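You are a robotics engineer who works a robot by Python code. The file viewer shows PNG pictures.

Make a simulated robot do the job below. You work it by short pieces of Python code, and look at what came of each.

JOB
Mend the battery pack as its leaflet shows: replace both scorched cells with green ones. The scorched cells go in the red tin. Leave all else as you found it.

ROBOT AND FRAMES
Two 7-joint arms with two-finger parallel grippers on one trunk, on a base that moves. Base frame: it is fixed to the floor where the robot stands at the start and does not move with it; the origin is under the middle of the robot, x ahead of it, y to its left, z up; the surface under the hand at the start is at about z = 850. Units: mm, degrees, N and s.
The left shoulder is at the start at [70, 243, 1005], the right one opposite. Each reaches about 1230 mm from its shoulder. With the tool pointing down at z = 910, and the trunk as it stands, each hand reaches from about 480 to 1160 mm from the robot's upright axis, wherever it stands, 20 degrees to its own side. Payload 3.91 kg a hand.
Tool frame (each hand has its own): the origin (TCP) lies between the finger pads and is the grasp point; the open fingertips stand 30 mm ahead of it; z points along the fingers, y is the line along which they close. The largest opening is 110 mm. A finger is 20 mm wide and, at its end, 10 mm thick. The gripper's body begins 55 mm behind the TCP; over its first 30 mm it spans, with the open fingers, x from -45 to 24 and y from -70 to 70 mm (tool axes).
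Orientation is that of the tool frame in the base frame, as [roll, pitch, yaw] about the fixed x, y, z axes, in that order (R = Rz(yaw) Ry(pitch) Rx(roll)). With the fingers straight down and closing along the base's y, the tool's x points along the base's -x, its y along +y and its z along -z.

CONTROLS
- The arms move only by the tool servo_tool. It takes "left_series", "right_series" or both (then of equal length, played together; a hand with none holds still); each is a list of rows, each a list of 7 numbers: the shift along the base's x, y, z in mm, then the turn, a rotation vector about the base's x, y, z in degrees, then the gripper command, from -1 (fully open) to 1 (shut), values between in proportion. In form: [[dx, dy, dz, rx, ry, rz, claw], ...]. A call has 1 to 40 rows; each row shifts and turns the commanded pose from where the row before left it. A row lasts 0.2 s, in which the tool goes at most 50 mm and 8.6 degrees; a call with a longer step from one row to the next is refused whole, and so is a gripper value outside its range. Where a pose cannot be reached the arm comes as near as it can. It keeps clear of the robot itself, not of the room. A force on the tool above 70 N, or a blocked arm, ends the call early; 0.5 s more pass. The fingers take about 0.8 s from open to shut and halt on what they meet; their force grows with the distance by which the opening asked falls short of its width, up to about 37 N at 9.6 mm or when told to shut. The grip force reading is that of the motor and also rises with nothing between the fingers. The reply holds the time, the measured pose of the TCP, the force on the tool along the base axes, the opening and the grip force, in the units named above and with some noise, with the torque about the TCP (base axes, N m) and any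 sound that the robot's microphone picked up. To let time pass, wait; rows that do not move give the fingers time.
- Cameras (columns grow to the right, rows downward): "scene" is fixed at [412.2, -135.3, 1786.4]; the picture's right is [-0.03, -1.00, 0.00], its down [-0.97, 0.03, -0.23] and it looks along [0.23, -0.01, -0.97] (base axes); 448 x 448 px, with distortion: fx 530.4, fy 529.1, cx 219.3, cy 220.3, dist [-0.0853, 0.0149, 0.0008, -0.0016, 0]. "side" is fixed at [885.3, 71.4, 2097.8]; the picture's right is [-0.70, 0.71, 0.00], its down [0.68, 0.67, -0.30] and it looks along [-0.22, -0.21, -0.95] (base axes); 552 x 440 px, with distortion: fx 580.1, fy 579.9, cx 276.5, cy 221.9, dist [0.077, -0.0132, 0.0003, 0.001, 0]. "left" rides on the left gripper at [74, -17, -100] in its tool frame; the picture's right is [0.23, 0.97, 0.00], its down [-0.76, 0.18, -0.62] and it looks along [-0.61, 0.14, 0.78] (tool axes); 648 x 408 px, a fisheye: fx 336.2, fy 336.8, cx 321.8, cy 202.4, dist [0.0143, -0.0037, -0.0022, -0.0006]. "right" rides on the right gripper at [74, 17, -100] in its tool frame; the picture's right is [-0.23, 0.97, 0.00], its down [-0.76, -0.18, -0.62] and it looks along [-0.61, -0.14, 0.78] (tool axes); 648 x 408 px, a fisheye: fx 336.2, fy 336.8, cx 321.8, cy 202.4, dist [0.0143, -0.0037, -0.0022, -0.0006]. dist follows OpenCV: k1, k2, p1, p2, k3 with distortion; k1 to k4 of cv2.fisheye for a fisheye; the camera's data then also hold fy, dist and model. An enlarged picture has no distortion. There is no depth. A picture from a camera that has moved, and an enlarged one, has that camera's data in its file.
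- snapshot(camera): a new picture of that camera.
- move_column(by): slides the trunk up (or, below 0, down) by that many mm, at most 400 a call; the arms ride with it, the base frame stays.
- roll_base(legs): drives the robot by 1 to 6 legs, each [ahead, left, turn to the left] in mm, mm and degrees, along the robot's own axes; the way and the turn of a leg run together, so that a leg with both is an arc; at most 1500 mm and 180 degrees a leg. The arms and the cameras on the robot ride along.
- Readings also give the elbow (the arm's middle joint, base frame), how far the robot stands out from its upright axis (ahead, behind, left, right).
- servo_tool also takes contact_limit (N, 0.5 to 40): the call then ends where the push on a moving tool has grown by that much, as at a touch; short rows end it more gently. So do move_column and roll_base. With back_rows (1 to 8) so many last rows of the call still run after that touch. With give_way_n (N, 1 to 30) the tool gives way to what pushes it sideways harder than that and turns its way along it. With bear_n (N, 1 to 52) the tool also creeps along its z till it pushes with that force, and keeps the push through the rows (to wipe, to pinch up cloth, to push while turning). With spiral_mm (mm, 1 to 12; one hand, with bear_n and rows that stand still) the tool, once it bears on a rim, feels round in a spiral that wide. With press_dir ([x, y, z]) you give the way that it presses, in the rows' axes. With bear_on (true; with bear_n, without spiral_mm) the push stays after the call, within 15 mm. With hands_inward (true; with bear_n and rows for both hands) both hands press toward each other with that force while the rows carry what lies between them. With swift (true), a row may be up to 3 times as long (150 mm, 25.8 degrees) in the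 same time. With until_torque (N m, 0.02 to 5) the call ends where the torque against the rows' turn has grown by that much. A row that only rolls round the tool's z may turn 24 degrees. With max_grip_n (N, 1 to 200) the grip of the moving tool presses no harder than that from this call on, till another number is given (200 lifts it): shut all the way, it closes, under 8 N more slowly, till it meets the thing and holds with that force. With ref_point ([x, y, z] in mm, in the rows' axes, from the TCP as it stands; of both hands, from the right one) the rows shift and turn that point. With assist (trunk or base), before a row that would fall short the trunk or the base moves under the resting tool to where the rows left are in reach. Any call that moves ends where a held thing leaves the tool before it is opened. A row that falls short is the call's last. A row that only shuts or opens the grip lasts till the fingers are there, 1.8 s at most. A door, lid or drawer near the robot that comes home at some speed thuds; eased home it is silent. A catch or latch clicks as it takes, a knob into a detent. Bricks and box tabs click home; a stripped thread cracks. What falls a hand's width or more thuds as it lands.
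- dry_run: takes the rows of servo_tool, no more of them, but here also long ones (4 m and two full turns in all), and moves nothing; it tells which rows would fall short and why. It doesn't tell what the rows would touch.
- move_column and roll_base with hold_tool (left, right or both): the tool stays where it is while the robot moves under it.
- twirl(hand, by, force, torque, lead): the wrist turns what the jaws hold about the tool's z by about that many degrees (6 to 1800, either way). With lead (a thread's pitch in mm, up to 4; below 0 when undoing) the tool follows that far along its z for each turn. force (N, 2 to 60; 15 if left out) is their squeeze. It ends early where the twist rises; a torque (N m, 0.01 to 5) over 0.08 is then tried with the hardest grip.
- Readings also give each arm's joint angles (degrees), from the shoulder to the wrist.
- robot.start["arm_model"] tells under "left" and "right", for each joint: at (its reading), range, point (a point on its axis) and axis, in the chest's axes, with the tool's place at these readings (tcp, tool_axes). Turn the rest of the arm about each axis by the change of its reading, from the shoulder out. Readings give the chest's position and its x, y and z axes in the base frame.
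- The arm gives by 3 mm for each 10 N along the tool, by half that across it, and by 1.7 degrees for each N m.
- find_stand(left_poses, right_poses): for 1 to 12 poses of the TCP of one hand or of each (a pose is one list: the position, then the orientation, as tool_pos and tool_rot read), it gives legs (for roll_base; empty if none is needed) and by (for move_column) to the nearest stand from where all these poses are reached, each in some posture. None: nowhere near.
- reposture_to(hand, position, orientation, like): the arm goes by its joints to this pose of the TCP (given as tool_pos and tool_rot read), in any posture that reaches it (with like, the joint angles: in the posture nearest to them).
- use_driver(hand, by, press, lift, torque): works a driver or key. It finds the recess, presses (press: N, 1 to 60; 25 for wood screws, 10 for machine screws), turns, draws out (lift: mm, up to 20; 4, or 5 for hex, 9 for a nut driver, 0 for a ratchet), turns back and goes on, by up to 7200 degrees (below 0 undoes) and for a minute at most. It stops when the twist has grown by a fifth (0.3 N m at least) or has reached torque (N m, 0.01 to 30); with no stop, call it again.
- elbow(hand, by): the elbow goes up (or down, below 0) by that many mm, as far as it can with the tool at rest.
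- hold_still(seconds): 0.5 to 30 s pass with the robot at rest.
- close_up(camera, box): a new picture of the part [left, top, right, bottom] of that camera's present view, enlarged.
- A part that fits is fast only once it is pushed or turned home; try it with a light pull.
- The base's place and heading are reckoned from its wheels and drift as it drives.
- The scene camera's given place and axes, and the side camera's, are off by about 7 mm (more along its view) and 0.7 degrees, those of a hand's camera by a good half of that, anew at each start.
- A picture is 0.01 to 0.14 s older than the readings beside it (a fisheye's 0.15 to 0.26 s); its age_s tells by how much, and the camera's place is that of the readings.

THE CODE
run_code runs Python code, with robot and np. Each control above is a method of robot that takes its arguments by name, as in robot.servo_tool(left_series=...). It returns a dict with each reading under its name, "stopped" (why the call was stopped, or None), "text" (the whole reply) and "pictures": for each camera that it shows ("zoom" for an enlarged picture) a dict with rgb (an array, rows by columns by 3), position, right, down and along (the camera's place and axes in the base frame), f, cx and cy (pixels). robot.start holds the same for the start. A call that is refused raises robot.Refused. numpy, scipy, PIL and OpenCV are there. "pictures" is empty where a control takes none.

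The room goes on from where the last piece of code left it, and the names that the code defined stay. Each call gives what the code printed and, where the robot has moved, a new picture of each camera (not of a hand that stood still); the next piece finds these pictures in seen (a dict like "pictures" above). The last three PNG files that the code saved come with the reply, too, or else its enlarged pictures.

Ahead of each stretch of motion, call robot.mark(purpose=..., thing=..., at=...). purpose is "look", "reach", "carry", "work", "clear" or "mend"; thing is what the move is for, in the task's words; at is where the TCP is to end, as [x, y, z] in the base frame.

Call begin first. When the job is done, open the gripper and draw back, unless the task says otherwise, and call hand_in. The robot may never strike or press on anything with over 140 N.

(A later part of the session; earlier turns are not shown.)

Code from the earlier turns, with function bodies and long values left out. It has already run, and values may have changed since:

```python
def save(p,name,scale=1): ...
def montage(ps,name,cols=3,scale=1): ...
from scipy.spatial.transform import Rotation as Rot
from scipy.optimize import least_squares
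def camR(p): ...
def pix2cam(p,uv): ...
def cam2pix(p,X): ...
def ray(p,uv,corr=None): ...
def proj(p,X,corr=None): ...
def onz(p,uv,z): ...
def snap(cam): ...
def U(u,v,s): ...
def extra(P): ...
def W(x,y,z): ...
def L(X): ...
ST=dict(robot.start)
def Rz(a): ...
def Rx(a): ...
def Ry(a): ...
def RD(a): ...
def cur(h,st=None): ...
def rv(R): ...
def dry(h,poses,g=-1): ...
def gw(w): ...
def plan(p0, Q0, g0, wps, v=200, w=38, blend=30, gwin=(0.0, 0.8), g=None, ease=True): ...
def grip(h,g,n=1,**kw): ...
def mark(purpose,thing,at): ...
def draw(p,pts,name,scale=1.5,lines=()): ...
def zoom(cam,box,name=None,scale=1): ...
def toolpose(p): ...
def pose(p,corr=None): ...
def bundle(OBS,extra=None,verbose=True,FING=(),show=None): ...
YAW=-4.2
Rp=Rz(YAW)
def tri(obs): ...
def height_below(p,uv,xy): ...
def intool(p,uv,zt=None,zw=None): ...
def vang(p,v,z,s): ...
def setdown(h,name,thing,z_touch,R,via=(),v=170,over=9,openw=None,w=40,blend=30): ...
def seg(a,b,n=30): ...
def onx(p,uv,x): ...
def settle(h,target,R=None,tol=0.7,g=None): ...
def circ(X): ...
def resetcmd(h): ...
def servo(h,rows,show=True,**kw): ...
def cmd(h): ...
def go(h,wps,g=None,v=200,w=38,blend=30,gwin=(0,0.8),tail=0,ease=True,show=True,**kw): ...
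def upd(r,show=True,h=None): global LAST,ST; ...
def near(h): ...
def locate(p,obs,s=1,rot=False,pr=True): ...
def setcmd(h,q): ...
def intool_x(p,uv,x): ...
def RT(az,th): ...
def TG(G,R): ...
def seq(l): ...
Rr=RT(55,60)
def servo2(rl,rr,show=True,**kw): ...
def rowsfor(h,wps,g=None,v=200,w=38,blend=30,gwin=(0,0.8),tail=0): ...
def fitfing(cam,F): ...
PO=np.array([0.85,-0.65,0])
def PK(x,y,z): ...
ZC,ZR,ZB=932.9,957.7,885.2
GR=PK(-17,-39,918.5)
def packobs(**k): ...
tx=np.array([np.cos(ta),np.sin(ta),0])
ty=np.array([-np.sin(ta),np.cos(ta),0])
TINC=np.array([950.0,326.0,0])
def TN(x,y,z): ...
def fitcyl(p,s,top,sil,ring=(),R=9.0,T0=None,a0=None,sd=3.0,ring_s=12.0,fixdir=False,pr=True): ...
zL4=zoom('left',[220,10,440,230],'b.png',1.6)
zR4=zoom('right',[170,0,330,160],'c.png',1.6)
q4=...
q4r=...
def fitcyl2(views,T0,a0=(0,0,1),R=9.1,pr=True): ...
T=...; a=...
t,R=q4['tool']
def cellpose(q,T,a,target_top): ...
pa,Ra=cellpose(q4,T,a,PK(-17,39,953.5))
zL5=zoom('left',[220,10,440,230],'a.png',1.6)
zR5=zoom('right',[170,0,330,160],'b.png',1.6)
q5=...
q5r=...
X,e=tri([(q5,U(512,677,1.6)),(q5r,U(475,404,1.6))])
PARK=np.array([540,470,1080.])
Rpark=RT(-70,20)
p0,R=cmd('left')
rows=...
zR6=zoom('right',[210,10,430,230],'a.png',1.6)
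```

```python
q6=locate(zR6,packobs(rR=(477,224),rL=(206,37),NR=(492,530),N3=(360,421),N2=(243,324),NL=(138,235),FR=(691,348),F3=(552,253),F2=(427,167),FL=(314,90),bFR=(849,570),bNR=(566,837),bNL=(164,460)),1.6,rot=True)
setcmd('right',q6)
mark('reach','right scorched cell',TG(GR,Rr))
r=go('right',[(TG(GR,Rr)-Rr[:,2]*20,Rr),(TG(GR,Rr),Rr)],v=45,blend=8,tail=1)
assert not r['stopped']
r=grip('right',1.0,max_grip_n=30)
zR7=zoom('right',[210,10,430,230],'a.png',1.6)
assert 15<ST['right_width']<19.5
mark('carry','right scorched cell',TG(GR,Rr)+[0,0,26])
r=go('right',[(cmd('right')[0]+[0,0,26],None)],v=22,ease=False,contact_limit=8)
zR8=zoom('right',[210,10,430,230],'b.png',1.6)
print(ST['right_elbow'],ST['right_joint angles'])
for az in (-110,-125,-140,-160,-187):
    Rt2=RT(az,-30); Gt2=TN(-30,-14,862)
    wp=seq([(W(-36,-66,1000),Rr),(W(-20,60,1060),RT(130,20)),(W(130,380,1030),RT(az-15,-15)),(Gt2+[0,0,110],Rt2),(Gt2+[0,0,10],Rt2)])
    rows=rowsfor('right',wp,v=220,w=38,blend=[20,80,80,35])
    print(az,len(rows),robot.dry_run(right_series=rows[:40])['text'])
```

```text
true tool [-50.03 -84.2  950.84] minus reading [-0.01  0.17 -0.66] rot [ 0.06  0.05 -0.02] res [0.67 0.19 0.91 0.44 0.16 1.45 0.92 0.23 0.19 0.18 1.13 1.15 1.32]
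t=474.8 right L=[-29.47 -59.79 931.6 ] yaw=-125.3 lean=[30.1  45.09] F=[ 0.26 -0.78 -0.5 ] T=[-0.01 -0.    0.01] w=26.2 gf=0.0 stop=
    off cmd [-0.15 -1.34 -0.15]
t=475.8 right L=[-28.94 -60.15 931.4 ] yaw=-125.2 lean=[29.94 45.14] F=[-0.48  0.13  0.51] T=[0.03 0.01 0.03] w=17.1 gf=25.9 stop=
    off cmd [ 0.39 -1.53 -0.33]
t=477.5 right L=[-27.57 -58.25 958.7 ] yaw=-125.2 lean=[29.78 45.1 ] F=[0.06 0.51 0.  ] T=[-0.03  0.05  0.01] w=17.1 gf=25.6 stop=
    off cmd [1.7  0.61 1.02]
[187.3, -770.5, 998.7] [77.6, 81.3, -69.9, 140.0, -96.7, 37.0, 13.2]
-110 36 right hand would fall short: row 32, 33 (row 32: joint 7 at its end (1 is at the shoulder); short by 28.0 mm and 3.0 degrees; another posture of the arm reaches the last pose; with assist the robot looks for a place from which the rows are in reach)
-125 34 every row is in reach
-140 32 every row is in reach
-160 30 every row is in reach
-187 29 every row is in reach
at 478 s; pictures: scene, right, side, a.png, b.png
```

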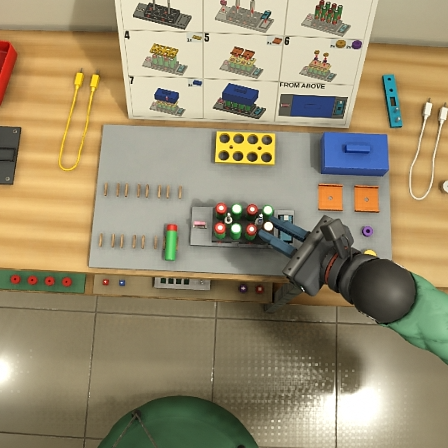

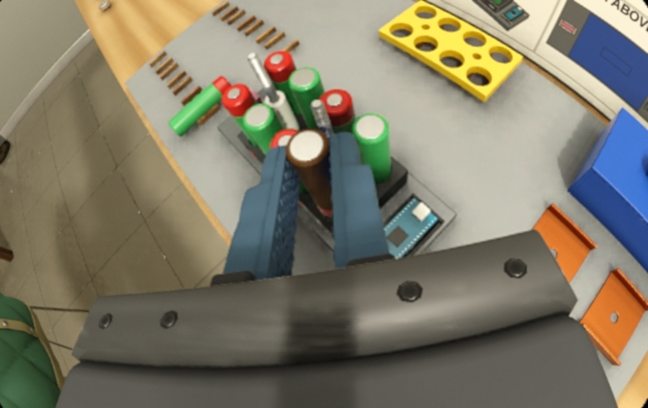

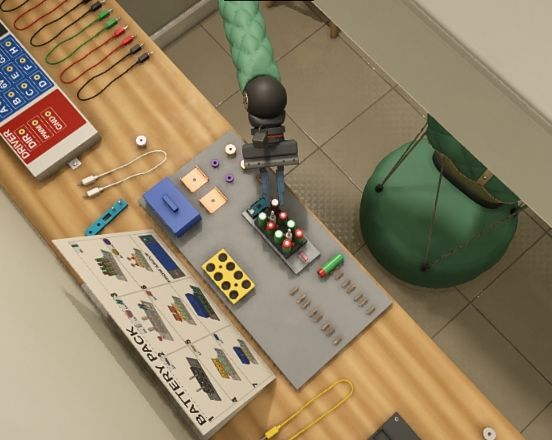

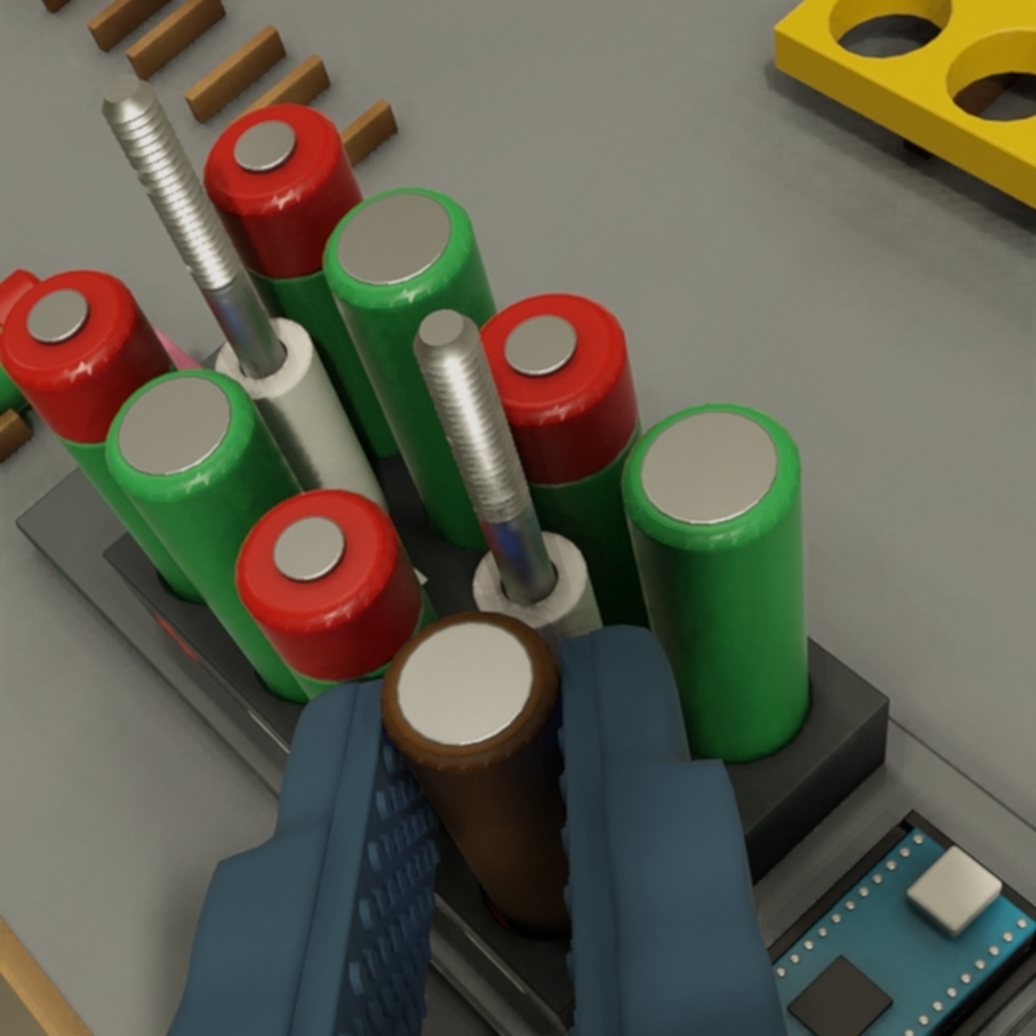

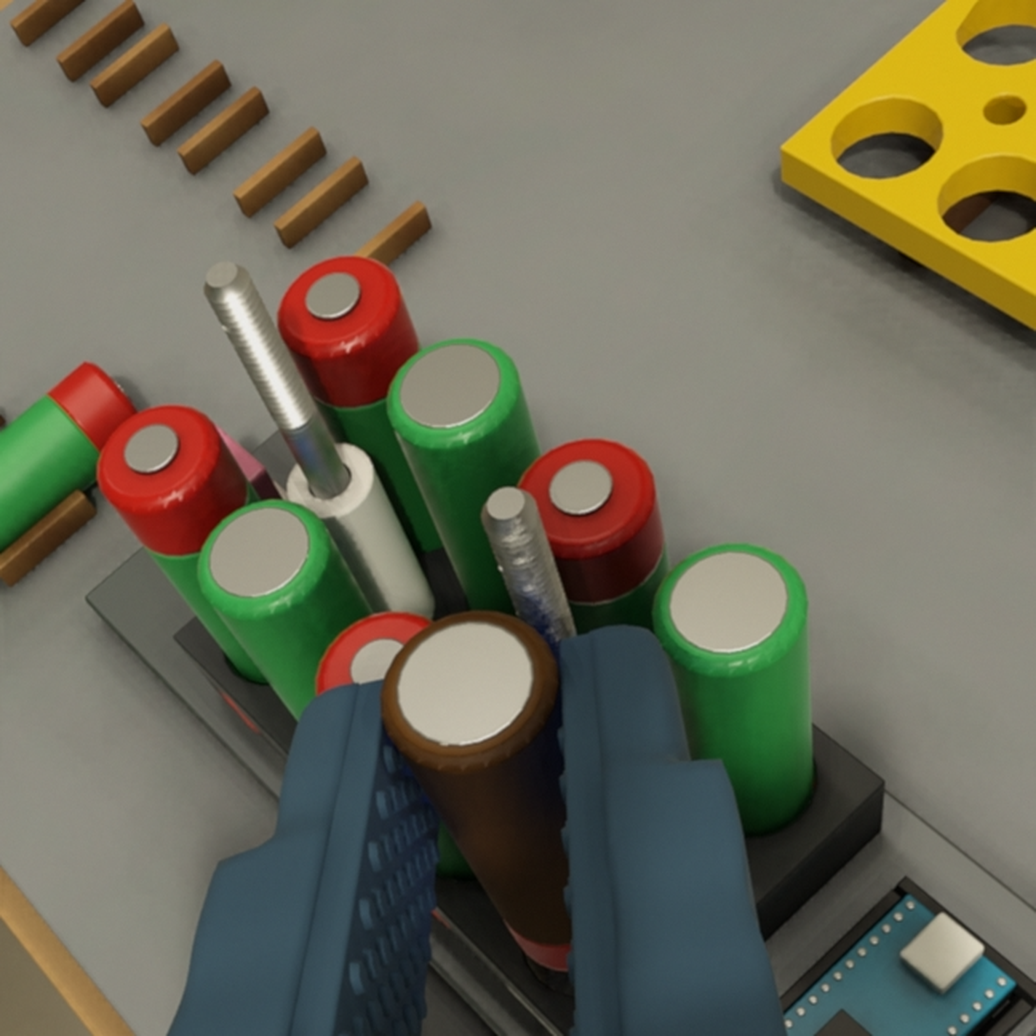

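```python
q7=locate(zR7,packobs(rR=(442,327),rL=(124,93),N3=(308,548),N2=(174,425),NL=(57,316),FR=(709,466),F3=(539,345),F2=(393,239),FL=(264,146),bFR=(889,700),bNL=(105,553)),1.6,rot=True)
q8=locate(zR8,packobs(rR=(506,504),rL=(223,276),N2=(259,553),NL=(151,447),FR=(728,601),F3=(581,487),F2=(450,386),FL=(332,296),bFR=(885,780),bNL=(175,636)),1.6,rot=True)
setcmd('right',q8)
Rt2=RT(-122,-30); Gt2=TN(-21,-18,863)
mark('carry','right scorched cell',TG(Gt2,Rt2))
r=go('right',seq([(W(-25,-50,985),Rr),(W(-40,-60,1030),RT(65,50))]),v=120,blend=20)
r=robot.elbow(hand='right',by=200); upd(r,h='right'); print(ST['right_elbow'],ST['right_joint angles'])
wp=seq([(W(-20,100,1060),RT(140,15)),(W(130,380,1030),RT(-140,-15)),(Gt2+[0,0,110],Rt2),(Gt2+[0,0,52],Rt2)])
rows=rowsfor('right',wp,v=200,w=38,blend=[80,80,30],tail=2)
print(len(rows),robot.dry_run(right_series=rows[:40])['text'])
rows2=rows+rowsfor('right',[(cmd('right')[0]+[0,0,-45],None)])
print(robot.dry_run(right_series=rows2[:40])['text'],len(rows2))
```

```text
true tool [-29.51 -58.89 932.08] minus reading [-0.57  1.27  0.68] rot [0.01 0.14 0.03] res [1.4  1.04 1.31 0.46 1.73 0.89 0.67 0.29 0.49 0.75 1.07]
true tool [-29.76 -58.66 956.77] minus reading [-2.18 -0.41 -1.93] rot [ 0.01  0.15 -0.04] res [0.45 0.29 0.89 2.43 0.49 0.56 0.47 0.71 1.48 0.44]
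t=479.2 right L=[ -49.06  -78.38 1049.  ] yaw=-114.6 lean=[18.85 44.39] F=[ 0.52 -0.26 -0.7 ] T=[-0.02  0.02  0.04] w=17.1 gf=26.0 stop=
    off cmd [-0.48  0.02  1.97]
t=483.3 right L=[ -46.63  -77.3  1047.  ] yaw=-114.6 lean=[18.85 44.39] F=[-0.91  0.13 -0.6 ] T=[-0.    0.01  0.01] w=17.1 gf=25.7 stop=
    ['right hand out of reach, approached as far as the arm can: row 1']
[154.3, -756.4, 1154.4] [161.1, 74.4, -145.0, 134.5, -58.0, 40.5, -14.6]
33 every row is in reach
every row is in reach 36
at 483 s; pictures: scene, right, side
```

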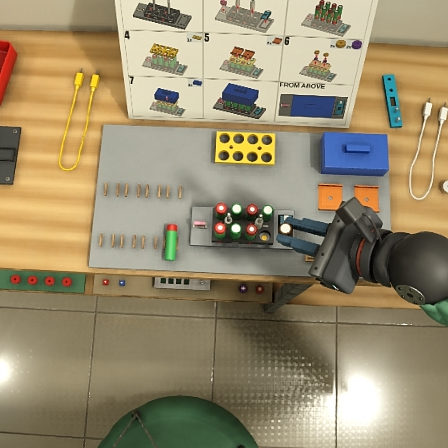

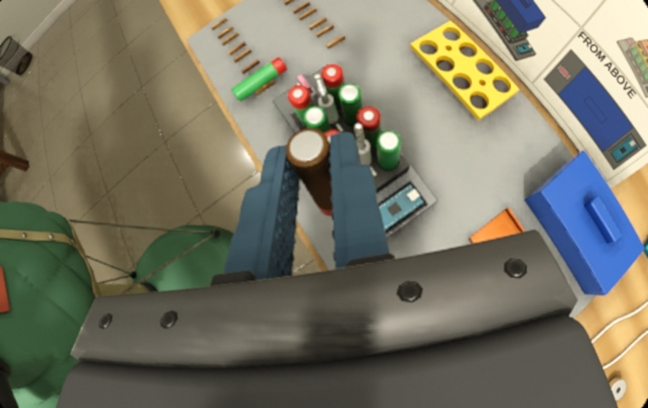

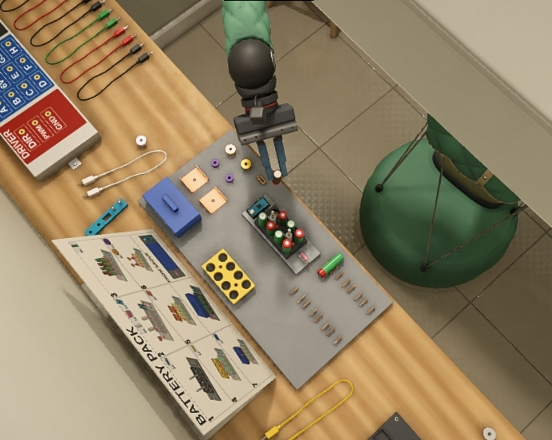

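```python
wp=seq([(W(-20,100,1060),RT(140,15)),(W(110,350,1035),RT(-150,-12))])
r=go('right',wp,v=200,w=38,blend=80)
print(ST['right_elbow'],ST['right_joint angles'])
assert ST['right_elbow'][2]>1130
rows=rowsfor('right',seq([(Gt2+[-10,-10,110],Rt2),(Gt2+[0,0,56],Rt2)]),v=170,blend=40,tail=2)
d=robot.dry_run(right_series=rows)['text']; print(d); assert 'every row' in d
r=servo('right',rows)
print(ST['right_elbow'],ST['right_joint angles'])
zT3=zoom('right',[150,0,500,260],'b.png',1.5)
draw(zT3,[],'a.png',1.5,[np.array([TN(-62,-62,888),TN(62,-62,888),TN(62,62,888),TN(-62,62,888),TN(-62,-62,888)]),np.array([TN(14,-30,862),TN(14,35,862)]),np.array([Gt2+Rz(YAW-122)[:,0]*14,Gt2-Rz(YAW-122)[:,0]*51])])
```

```text
t=488.4 right L=[ 105.69  348.6  1062.6 ] yaw=30.3 lean=[10.42  5.51] F=[ 0.61 -0.16 -0.8 ] T=[0.02 0.02 0.  ] w=17.1 gf=25.6 stop=
    off cmd [0.46 1.36 1.68]
[529.3, -331.5, 1283.6] [121.8, 13.5, -103.6, 91.7, -68.5, 76.5, -131.7]
every row is in reach
t=491.7 right L=[263.98 506.12 943.4 ] yaw=58.2 lean=[15.36 24.98] F=[-0.13  0.08 -0.56] T=[-0.02  0.01  0.01] w=17.1 gf=26.3 stop=
    off cmd [ 1.18 -0.13  1.45]
[597.7, -211.3, 1134.4] [104.2, 0.5, -100.5, 65.4, -78.7, 56.9, -169.0]
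at 492 s; pictures: scene, right, side, b.png, a.png
```

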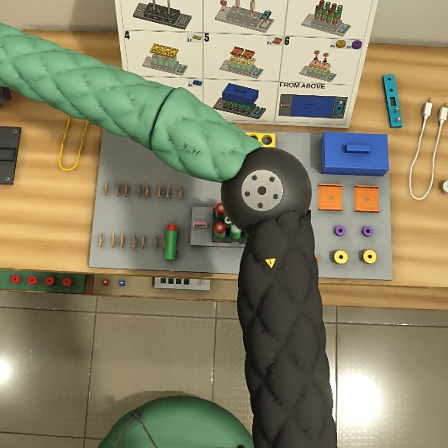

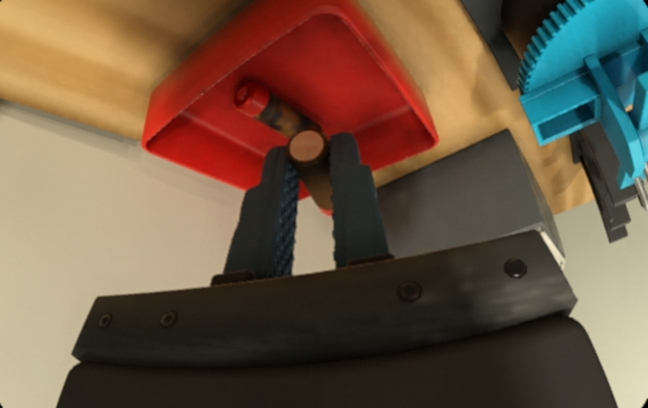

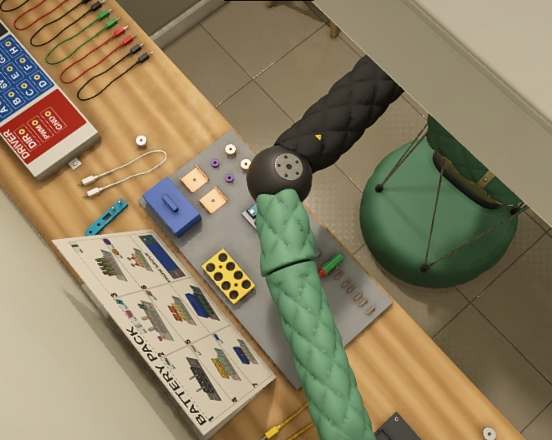

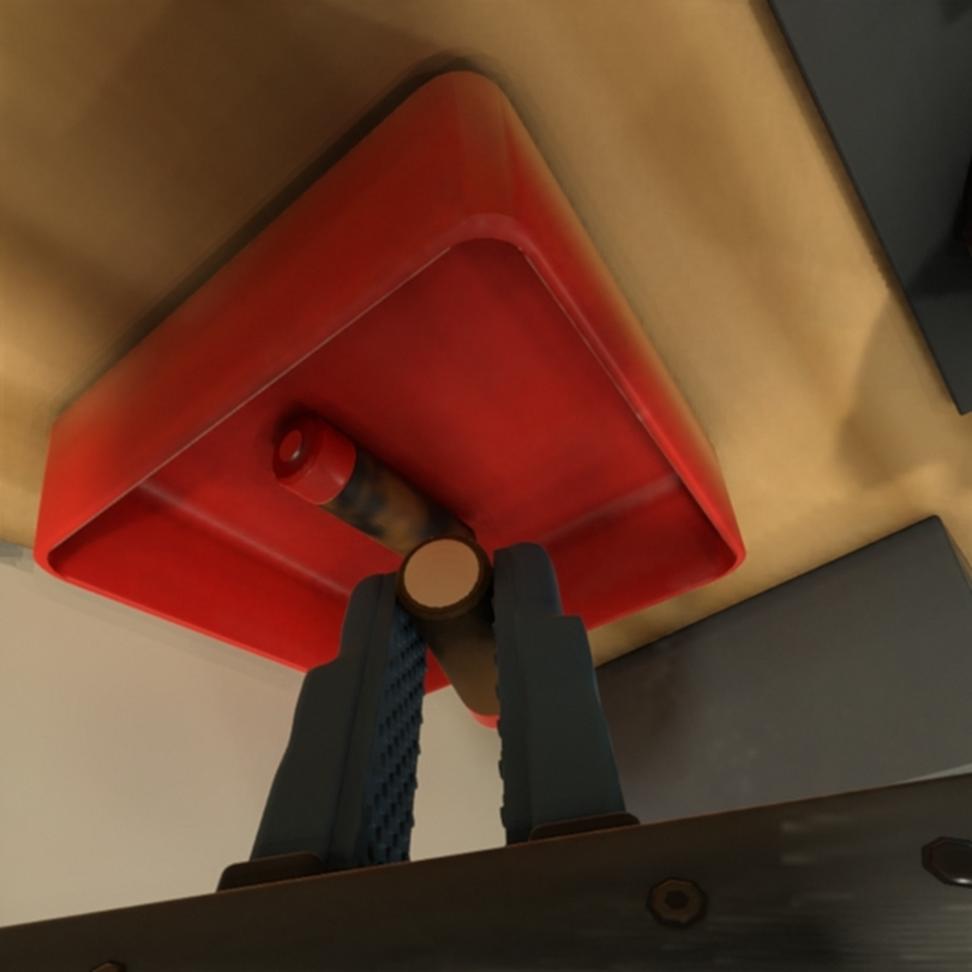

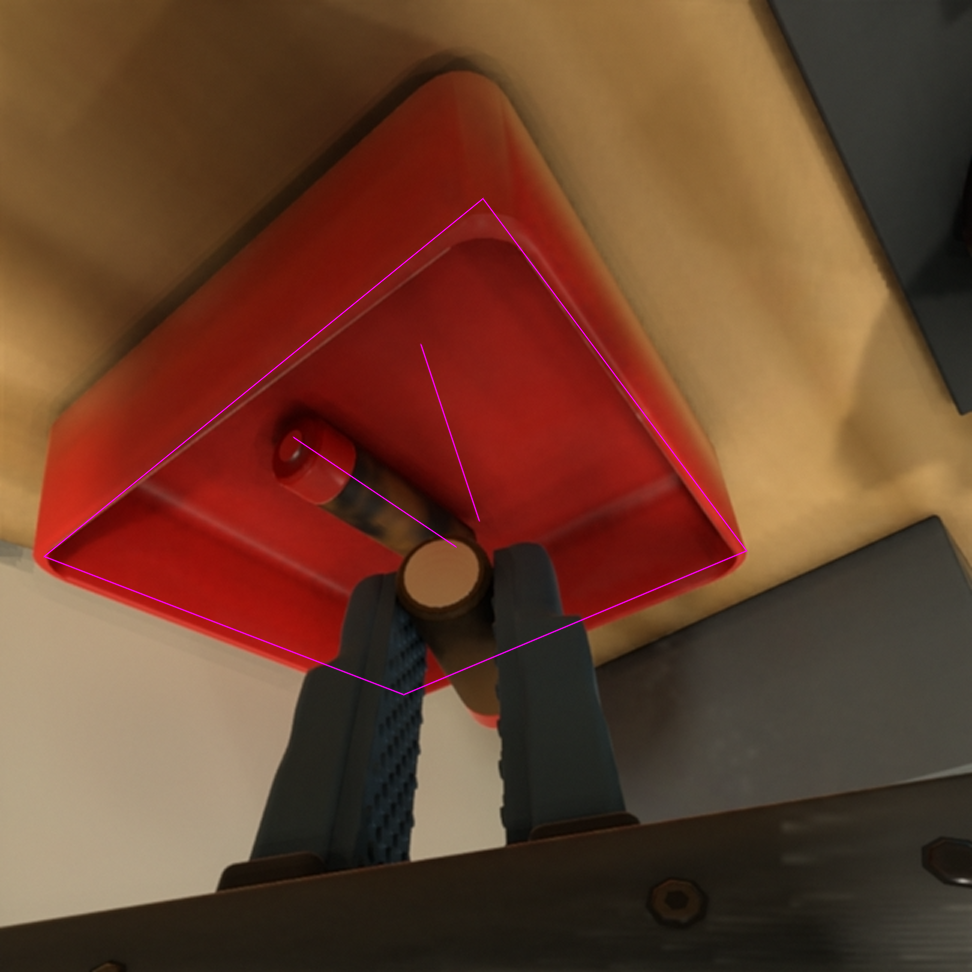

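```python
def LT(X): X=np.atleast_2d(X)-TINC; return np.c_[X@tx,X@ty,X[:,2]]
print(LT(onz(zT3,[U(*u,1.5) for u in [(450,250),(140,484),(525,252),(730,545),(290,446)]],889))); print(LT(onz(zT3,U(290,446,1.5),863)))
near('right')
Gt2=TN(-22,-19,863); Rt2=RT(-123,-30)
r=go('right',[(TG(Gt2+[0,0,26],Rt2),Rt2)],v=60); print(ST['right_elbow'],ST['right_joint angles'])
assert ST['right_elbow'][2]>1085
r=go('right',[(TG(Gt2+[0,0,-7],Rt2),Rt2)],v=20,ease=False,contact_limit=3); print(ST['right_elbow'],ST['right_joint angles'])
print('G',LT(cur('right')[0]+cur('right')[1][:,2]*26.5))
zT4=zoom('right',[150,0,500,260],'a.png',1.5)
```

```text
[[-54.06 -59.55 889.  ]
 [ 24.14 -61.54 889.  ]
 [-62.54 -51.78 889.  ]
 [-59.82  54.18 889.  ]
 [ -5.52 -48.35 889.  ]]
[[ 16.07 -29.11 863.  ]]
t=493.1 right L=[262.11 504.28 910.2 ] yaw=57.5 lean=[15.53 24.64] F=[0.09 0.11 0.3 ] T=[-0.01 -0.02  0.01] w=17.1 gf=25.6 stop=
    off cmd [ 0.62 -1.23 -1.75]
[596.9, -212.7, 1119.9] [102.8, 0.6, -101.7, 66.6, -80.5, 55.2, -167.1]
t=495.3 right L=[261.5  507.04 886.  ] yaw=57.0 lean=[15.67 24.88] F=[-0.05 -0.71  1.4 ] T=[0.02 0.04 0.  ] w=17.1 gf=25.7 stop=stopped in row 9 (right hand): the force on the tool changed by as much as was asked; the commanded pose now l
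[603.6, -210.2, 1104.6] [101.4, 0.5, -102.4, 66.8, -81.7, 53.7, -166.0]
G [[-22.24 -17.44 863.05]]
at 495 s; pictures: scene, right, side, a.png
```

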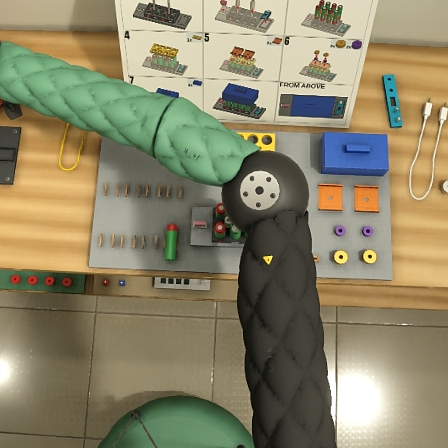

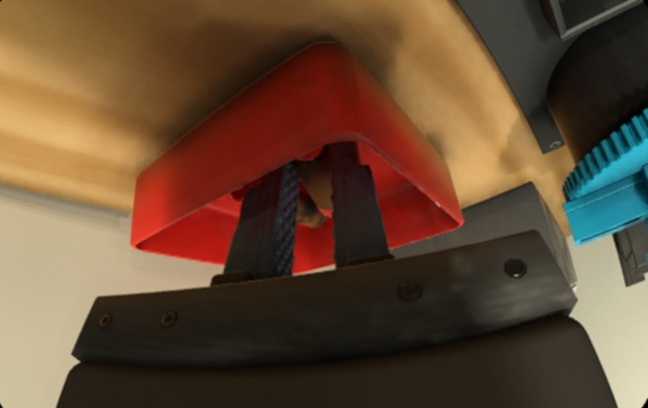

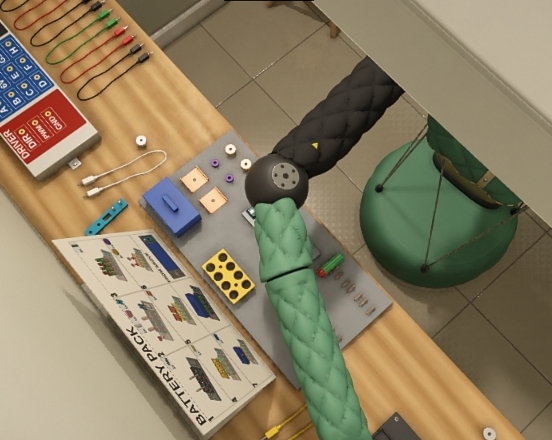

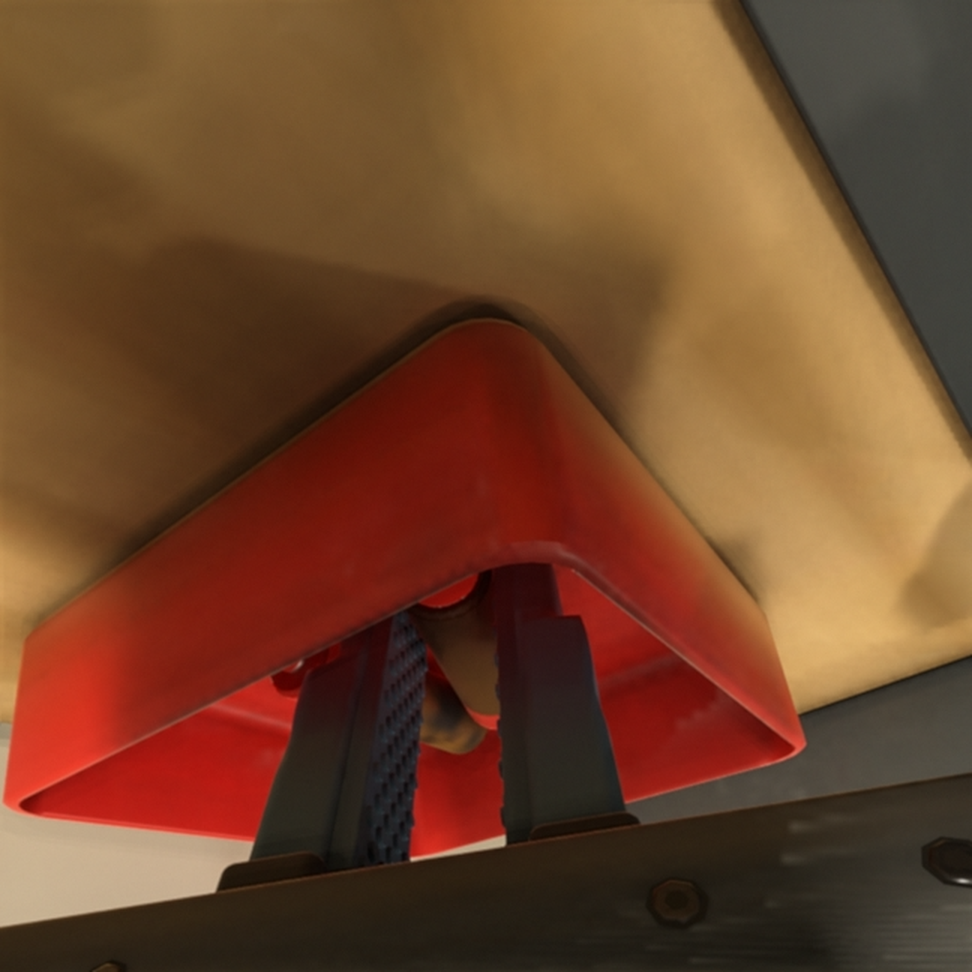

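```python
mark('clear','right scorched cell',cur('right')[0]+[0,0,80])
r=grip('right',gw(23))
p0=cmd('right')[0]
r=go('right',[(p0+[0,0,75],None)],v=130); print(ST['right_elbow'])
zT5=zoom('right',[150,0,500,260],'b.png',1.3)
Rg1=RT(180,-30); G1=W(-50.1,125,868.7)
mark('reach','green cell',TG(G1,Rg1))
rows=rowsfor('right',seq([(W(150,400,1010),RT(-140,-25)),(G1+[10,25,110],Rg1),(G1+[0,0,26],Rg1)]),g=gw(27),gwin=(0,0.3),v=190,blend=[60,45],tail=2)
d=robot.dry_run(right_series=rows)['text']; print(d,len(rows)); assert 'every row' in d
r=servo('right',rows); print(ST['right_elbow'],ST['right_joint angles'])
zG3=zoom('right',[215,40,415,240],'a.png',1.6)
```

```text
t=495.9 right L=[261.49 507.14 886.  ] yaw=57.0 lean=[15.57 24.72] F=[ 0.77 -0.21  0.03] T=[ 0.03 -0.01 -0.01] w=23.0 gf=0.1 stop=
    off cmd [-0.01  0.1   0.  ]
t=497.3 right L=[260.88 505.89 960.7 ] yaw=57.0 lean=[15.57 24.72] F=[-0.37 -0.43 -0.4 ] T=[0.01 0.01 0.01] w=23.0 gf=0.0 stop=
    off cmd [-0.61 -1.2  -0.3 ]
[596.3, -212.3, 1138.0]
every row is in reach 20
t=501.7 right L=[-63.06 124.54 919.3 ] yaw=0.1 lean=[30.2 -0.1] F=[ 0.2  -0.11 -0.07] T=[-0.01 -0.    0.  ] w=27.4 gf=0.1 stop=
    off cmd [ 0.29 -0.46  1.65]
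[447.0, -508.9, 1297.0] [129.4, 32.6, -118.2, 138.0, -102.1, 70.9, -70.8]
at 502 s; pictures: scene, right, side, b.png, a.png
```

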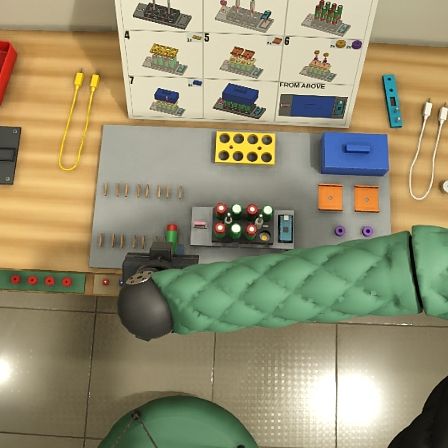

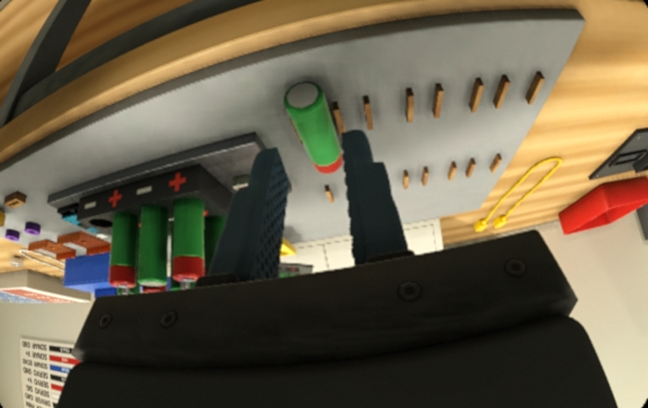

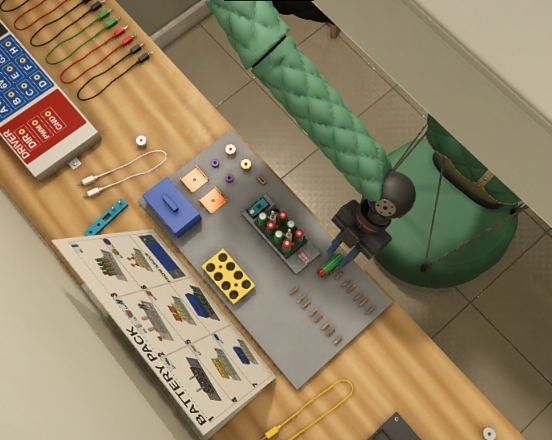

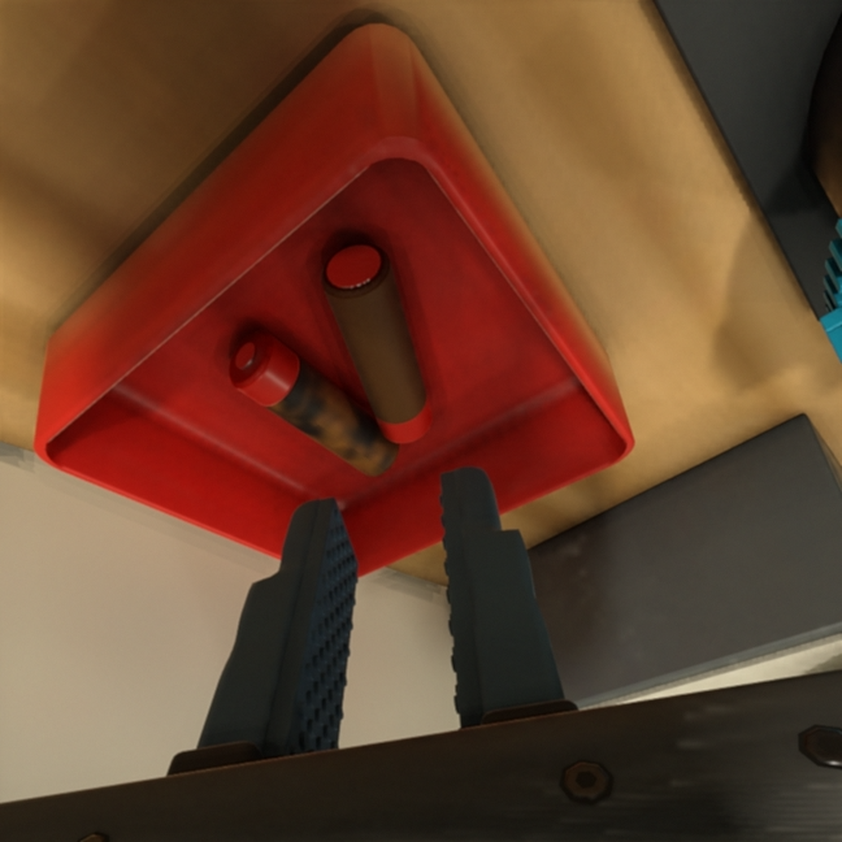

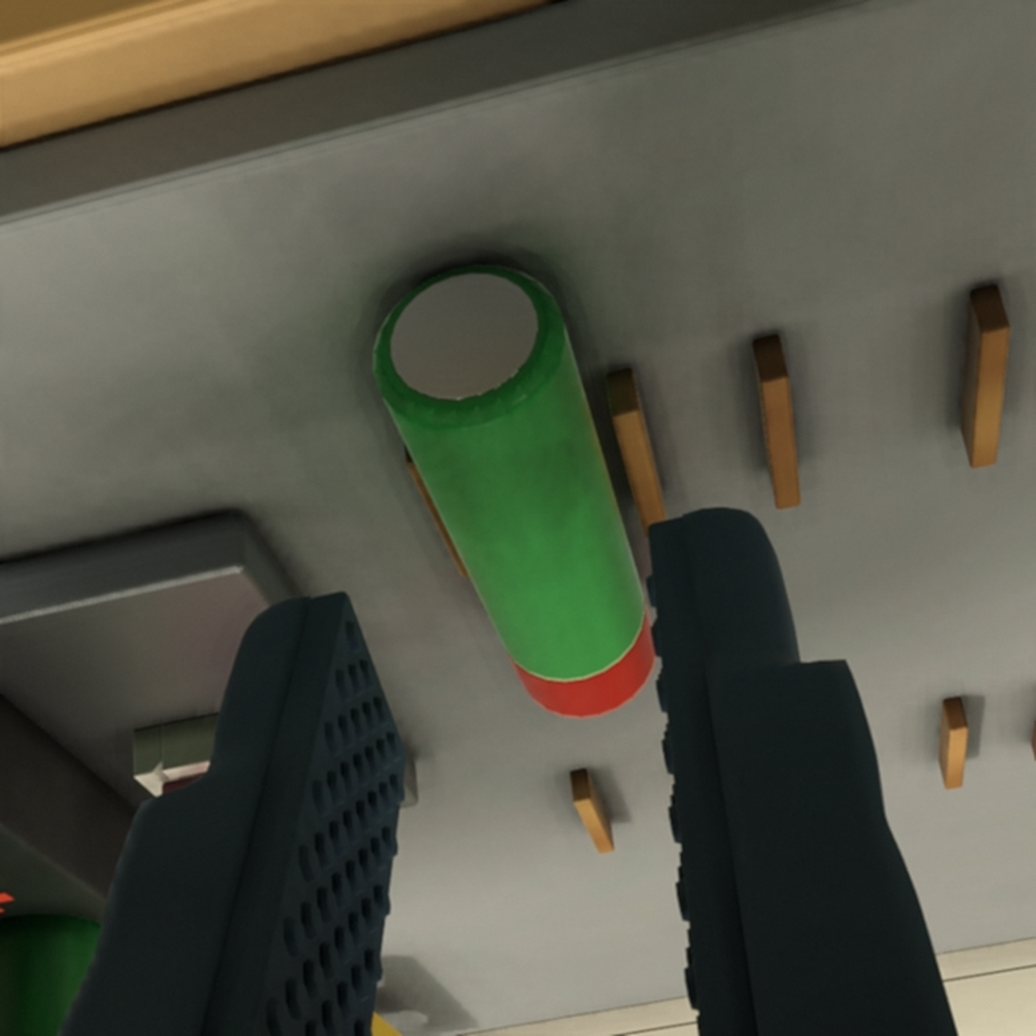

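```python
T,a=fitcyl(zG3,1.6,(464,336),[(385,400),(440,518),(510,658),(568,340),(605,467),(644,607)],[(513,662),(545,678),(580,680),(620,660),(641,628)],R=9.08,T0=W(-64.5,125,868.6),a0=-Rp[:,0],ring_s=53)
near('right')
Gp=T+Rp[:,0]*14.4+[0,0,0.2]
r=go('right',[(TG(Gp,Rg1),Rg1)],g=gw(24),v=50,tail=1)
r=grip('right',1.0,max_grip_n=35)
zG4=zoom('right',[215,40,415,240],'a.png',1.6)
assert 15<ST['right_width']<19.5
mark('carry','green cell',TG(GR,Rr))
p0=cmd('right')[0]
wp=[(p0+[0,0,70],None)]+seq([(W(-55,30,1025),RT(125,10)),(PK(-30,-56,1000),Rr),(PK(-17,-39,966),Rr),(PK(-17,-39,946),Rr)])
rows=rowsfor('right',wp,v=130,w=34,blend=[25,50,18,10],tail=2)
d=robot.dry_run(right_series=rows)['text']; print(d,len(rows)); assert 'every row' in d
r=servo('right',rows)
print(ST['right_elbow'],ST['right_joint angles'])
zR9=zoom('right',[210,10,430,230],'b.png',1.6)
```

```text
top [-65.16 125.42 869.74] dir [-100.      0.29    0.84] res [-0.   1.3 -0.9  0.1  0.4 -0.8 -0.2  0.1  0.3 -0.4  0.1  0.2  0.3]
t=503.3 right L=[-63.34 124.32 891.7 ] yaw=-0.0 lean=[30.    0.05] F=[-0.39  1.17 -0.5 ] T=[-0.01 -0.   -0.01] w=24.3 gf=0.2 stop=
    off cmd [ 0.67 -1.1  -1.19]
t=503.8 right L=[-64.18 126.17 891.4 ] yaw=0.1 lean=[29.9  0.2] F=[0.08 0.03 0.32] T=[0.04 0.   0.01] w=16.8 gf=36.7 stop=
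    off cmd [-0.51  1.31 -0.88]
every row is in reach 32
t=510.3 right L=[-29.36 -58.48 958.  ] yaw=-124.8 lean=[29.79 45.27] F=[0.64 0.21 0.31] T=[-0.05  0.03  0.01] w=16.8 gf=37.1 stop=
    off cmd [-0.05 -0.03 -1.25]
[177.5, -767.9, 1063.6] [128.8, 80.3, -124.2, 139.9, -95.5, 28.5, 14.1]
at 510 s; pictures: scene, right, side, a.png, b.png
```

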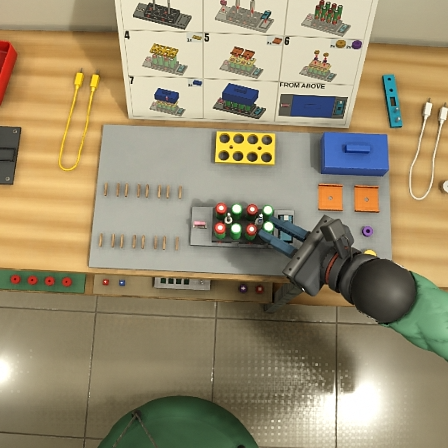

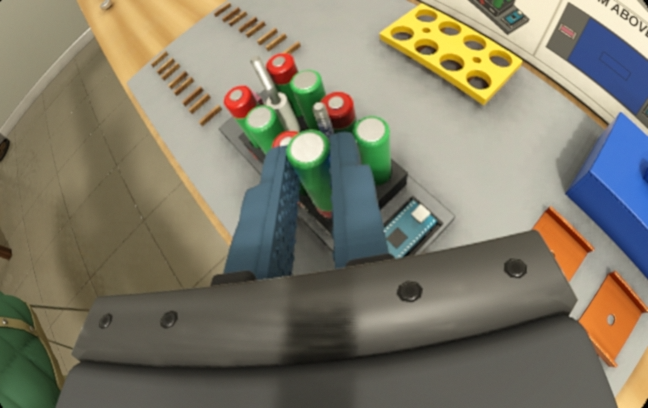

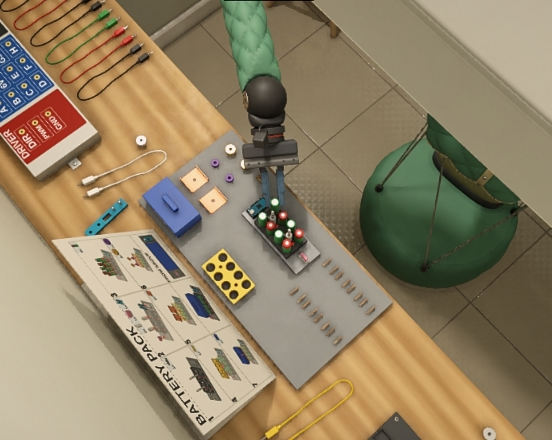

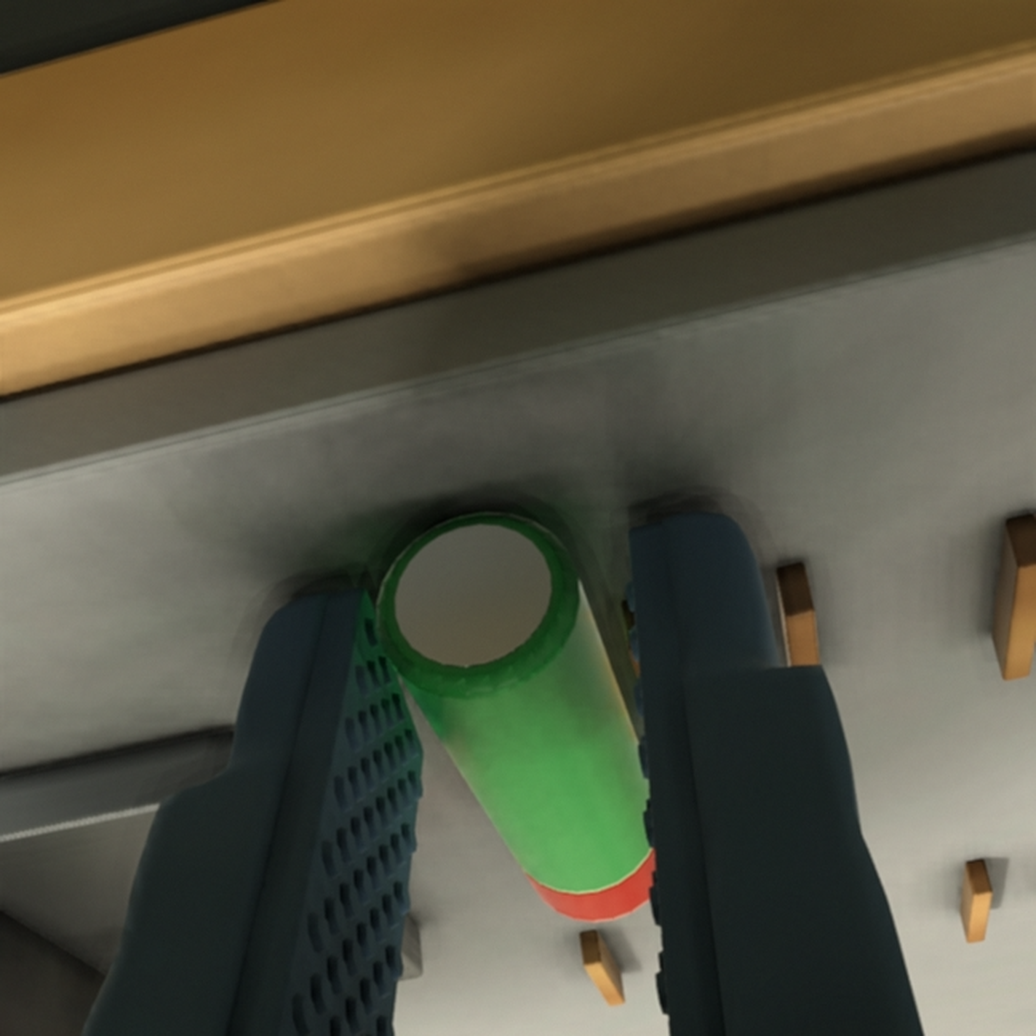

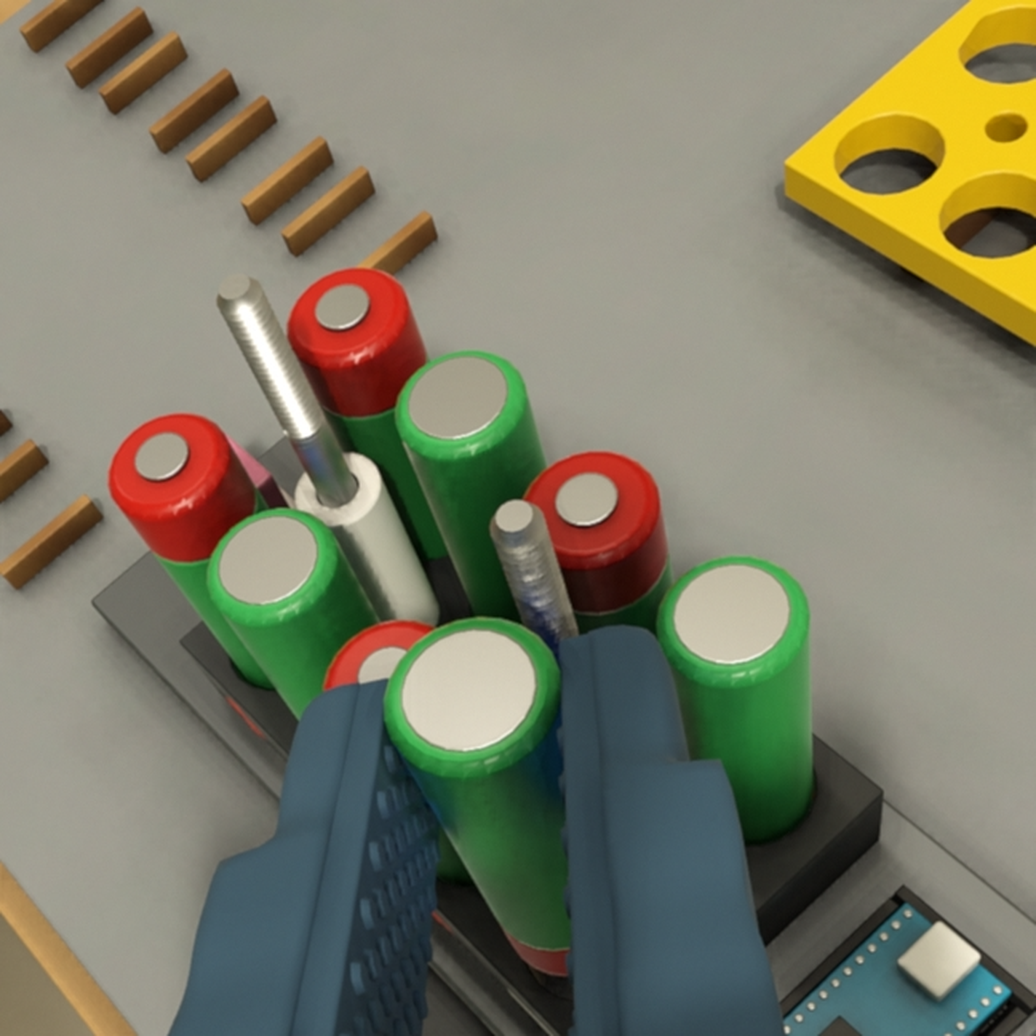

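```python
q9=locate(zR9,packobs(rR=(514,516),rL=(236,289),N2=(268,560),NL=(161,456),FR=(731,614),F3=(586,499),F2=(458,398),FL=(342,307),bFR=(883,793),bNL=(181,641)),1.6,rot=True)
# old cell: known to stand on the socket's axis in q7
To,ao=fitcyl(q8,1.6,(465,683),[(440,825),(475,880),(508,927)],[(512,932),(535,942),(565,945)],R=9.08,T0=q8['tool'][0]+q8['tool'][1]@(q7['tool'][1].T@(PK(-17,-39,ZC)-q7['tool'][0])),a0=[0,0,1],ring_s=53,sd=0.7)
Tn,an=fitcyl(q9,1.6,(469,690),[(441,825),(476,882),(510,932)],[(513,937),(536,947),(566,950)],R=9.08,T0=q9['tool'][0]+q9['tool'][1]@(q7['tool'][1].T@(PK(-17,-39,ZC)-q7['tool'][0])),a0=[0,0,1],ring_s=53,sd=0.7)
for nm,q_,T_,a_ in (('old',q8,To,ao),('new',q9,Tn,an)):
    t,R=q_['tool']; print(nm,R.T@(T_-t),R.T@a_*100,'foot',L(T_-65*a_)-PO)
t,R=q7['tool']; print('seated',R.T@(PK(-17,-39,ZC)-t),R.T@[0,0,100.])
```

```text
true tool [-29.9  -58.78 958.87] minus reading [-0.54 -0.3   0.87] rot [0.05 0.05 0.05] res [0.66 0.43 0.28 1.59 0.7  0.13 0.46 0.38 0.45 0.57]
top [-16.45 -39.35 957.84] dir [  0.22  -0.71 100.  ] res [ 1.9  1.5 -1.9 -1.7  0.7  0.2 -0.4  0.1]
top [-16.84 -39.98 959.64] dir [ -0.52  -0.65 100.  ] res [ 0.9  1.3 -1.5 -1.6  0.3  0.5 -0.3 -0. ]
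old [12.72 -0.27 19.73] [ 86.21   0.02 -50.67] foot [-17.44 -38.23 892.85]
new [12.08 -0.   19.46] [ 86.28   0.16 -50.56] foot [-17.35 -38.91 894.64]
seated [12.41 -0.18 19.87] [ 86.62  -0.46 -49.96]
at 510 s; pictures: none, as the robot has not moved
```

```python
setcmd('right',q9)
Ra=q7['tool'][1]; off=np.array([11.85,0.05,19.6])
pa=PK(-17,-39,953.5)-Ra@off
r=go('right',[(pa,Ra)],v=20,w=4)
r=go('right',[(pa+[0,0,-23.5],Ra)],v=14,ease=False,contact_limit=5)
zR10=zoom('right',[210,10,430,230],'a.png',1.6)
```

```text
t=511.3 right L=[-28.85 -58.64 951.7 ] yaw=-125.3 lean=[29.86 45.21] F=[ 0.8   0.06 -0.1 ] T=[-0.02 -0.02  0.03] w=16.8 gf=37.3 stop=
    off cmd [ 0.55 -0.31 -1.33]
t=513.8 right L=[-29.69 -58.1  934.1 ] yaw=-125.4 lean=[29.91 45.  ] F=[ 0.99 -1.23  0.7 ] T=[-0.04 -0.07 -0.04] w=16.7 gf=36.9 stop=stopped in row 9 (right hand): the force on the tool changed by as much as was asked; the commanded pose now l
at 514 s; pictures: scene, right, side, a.png
```

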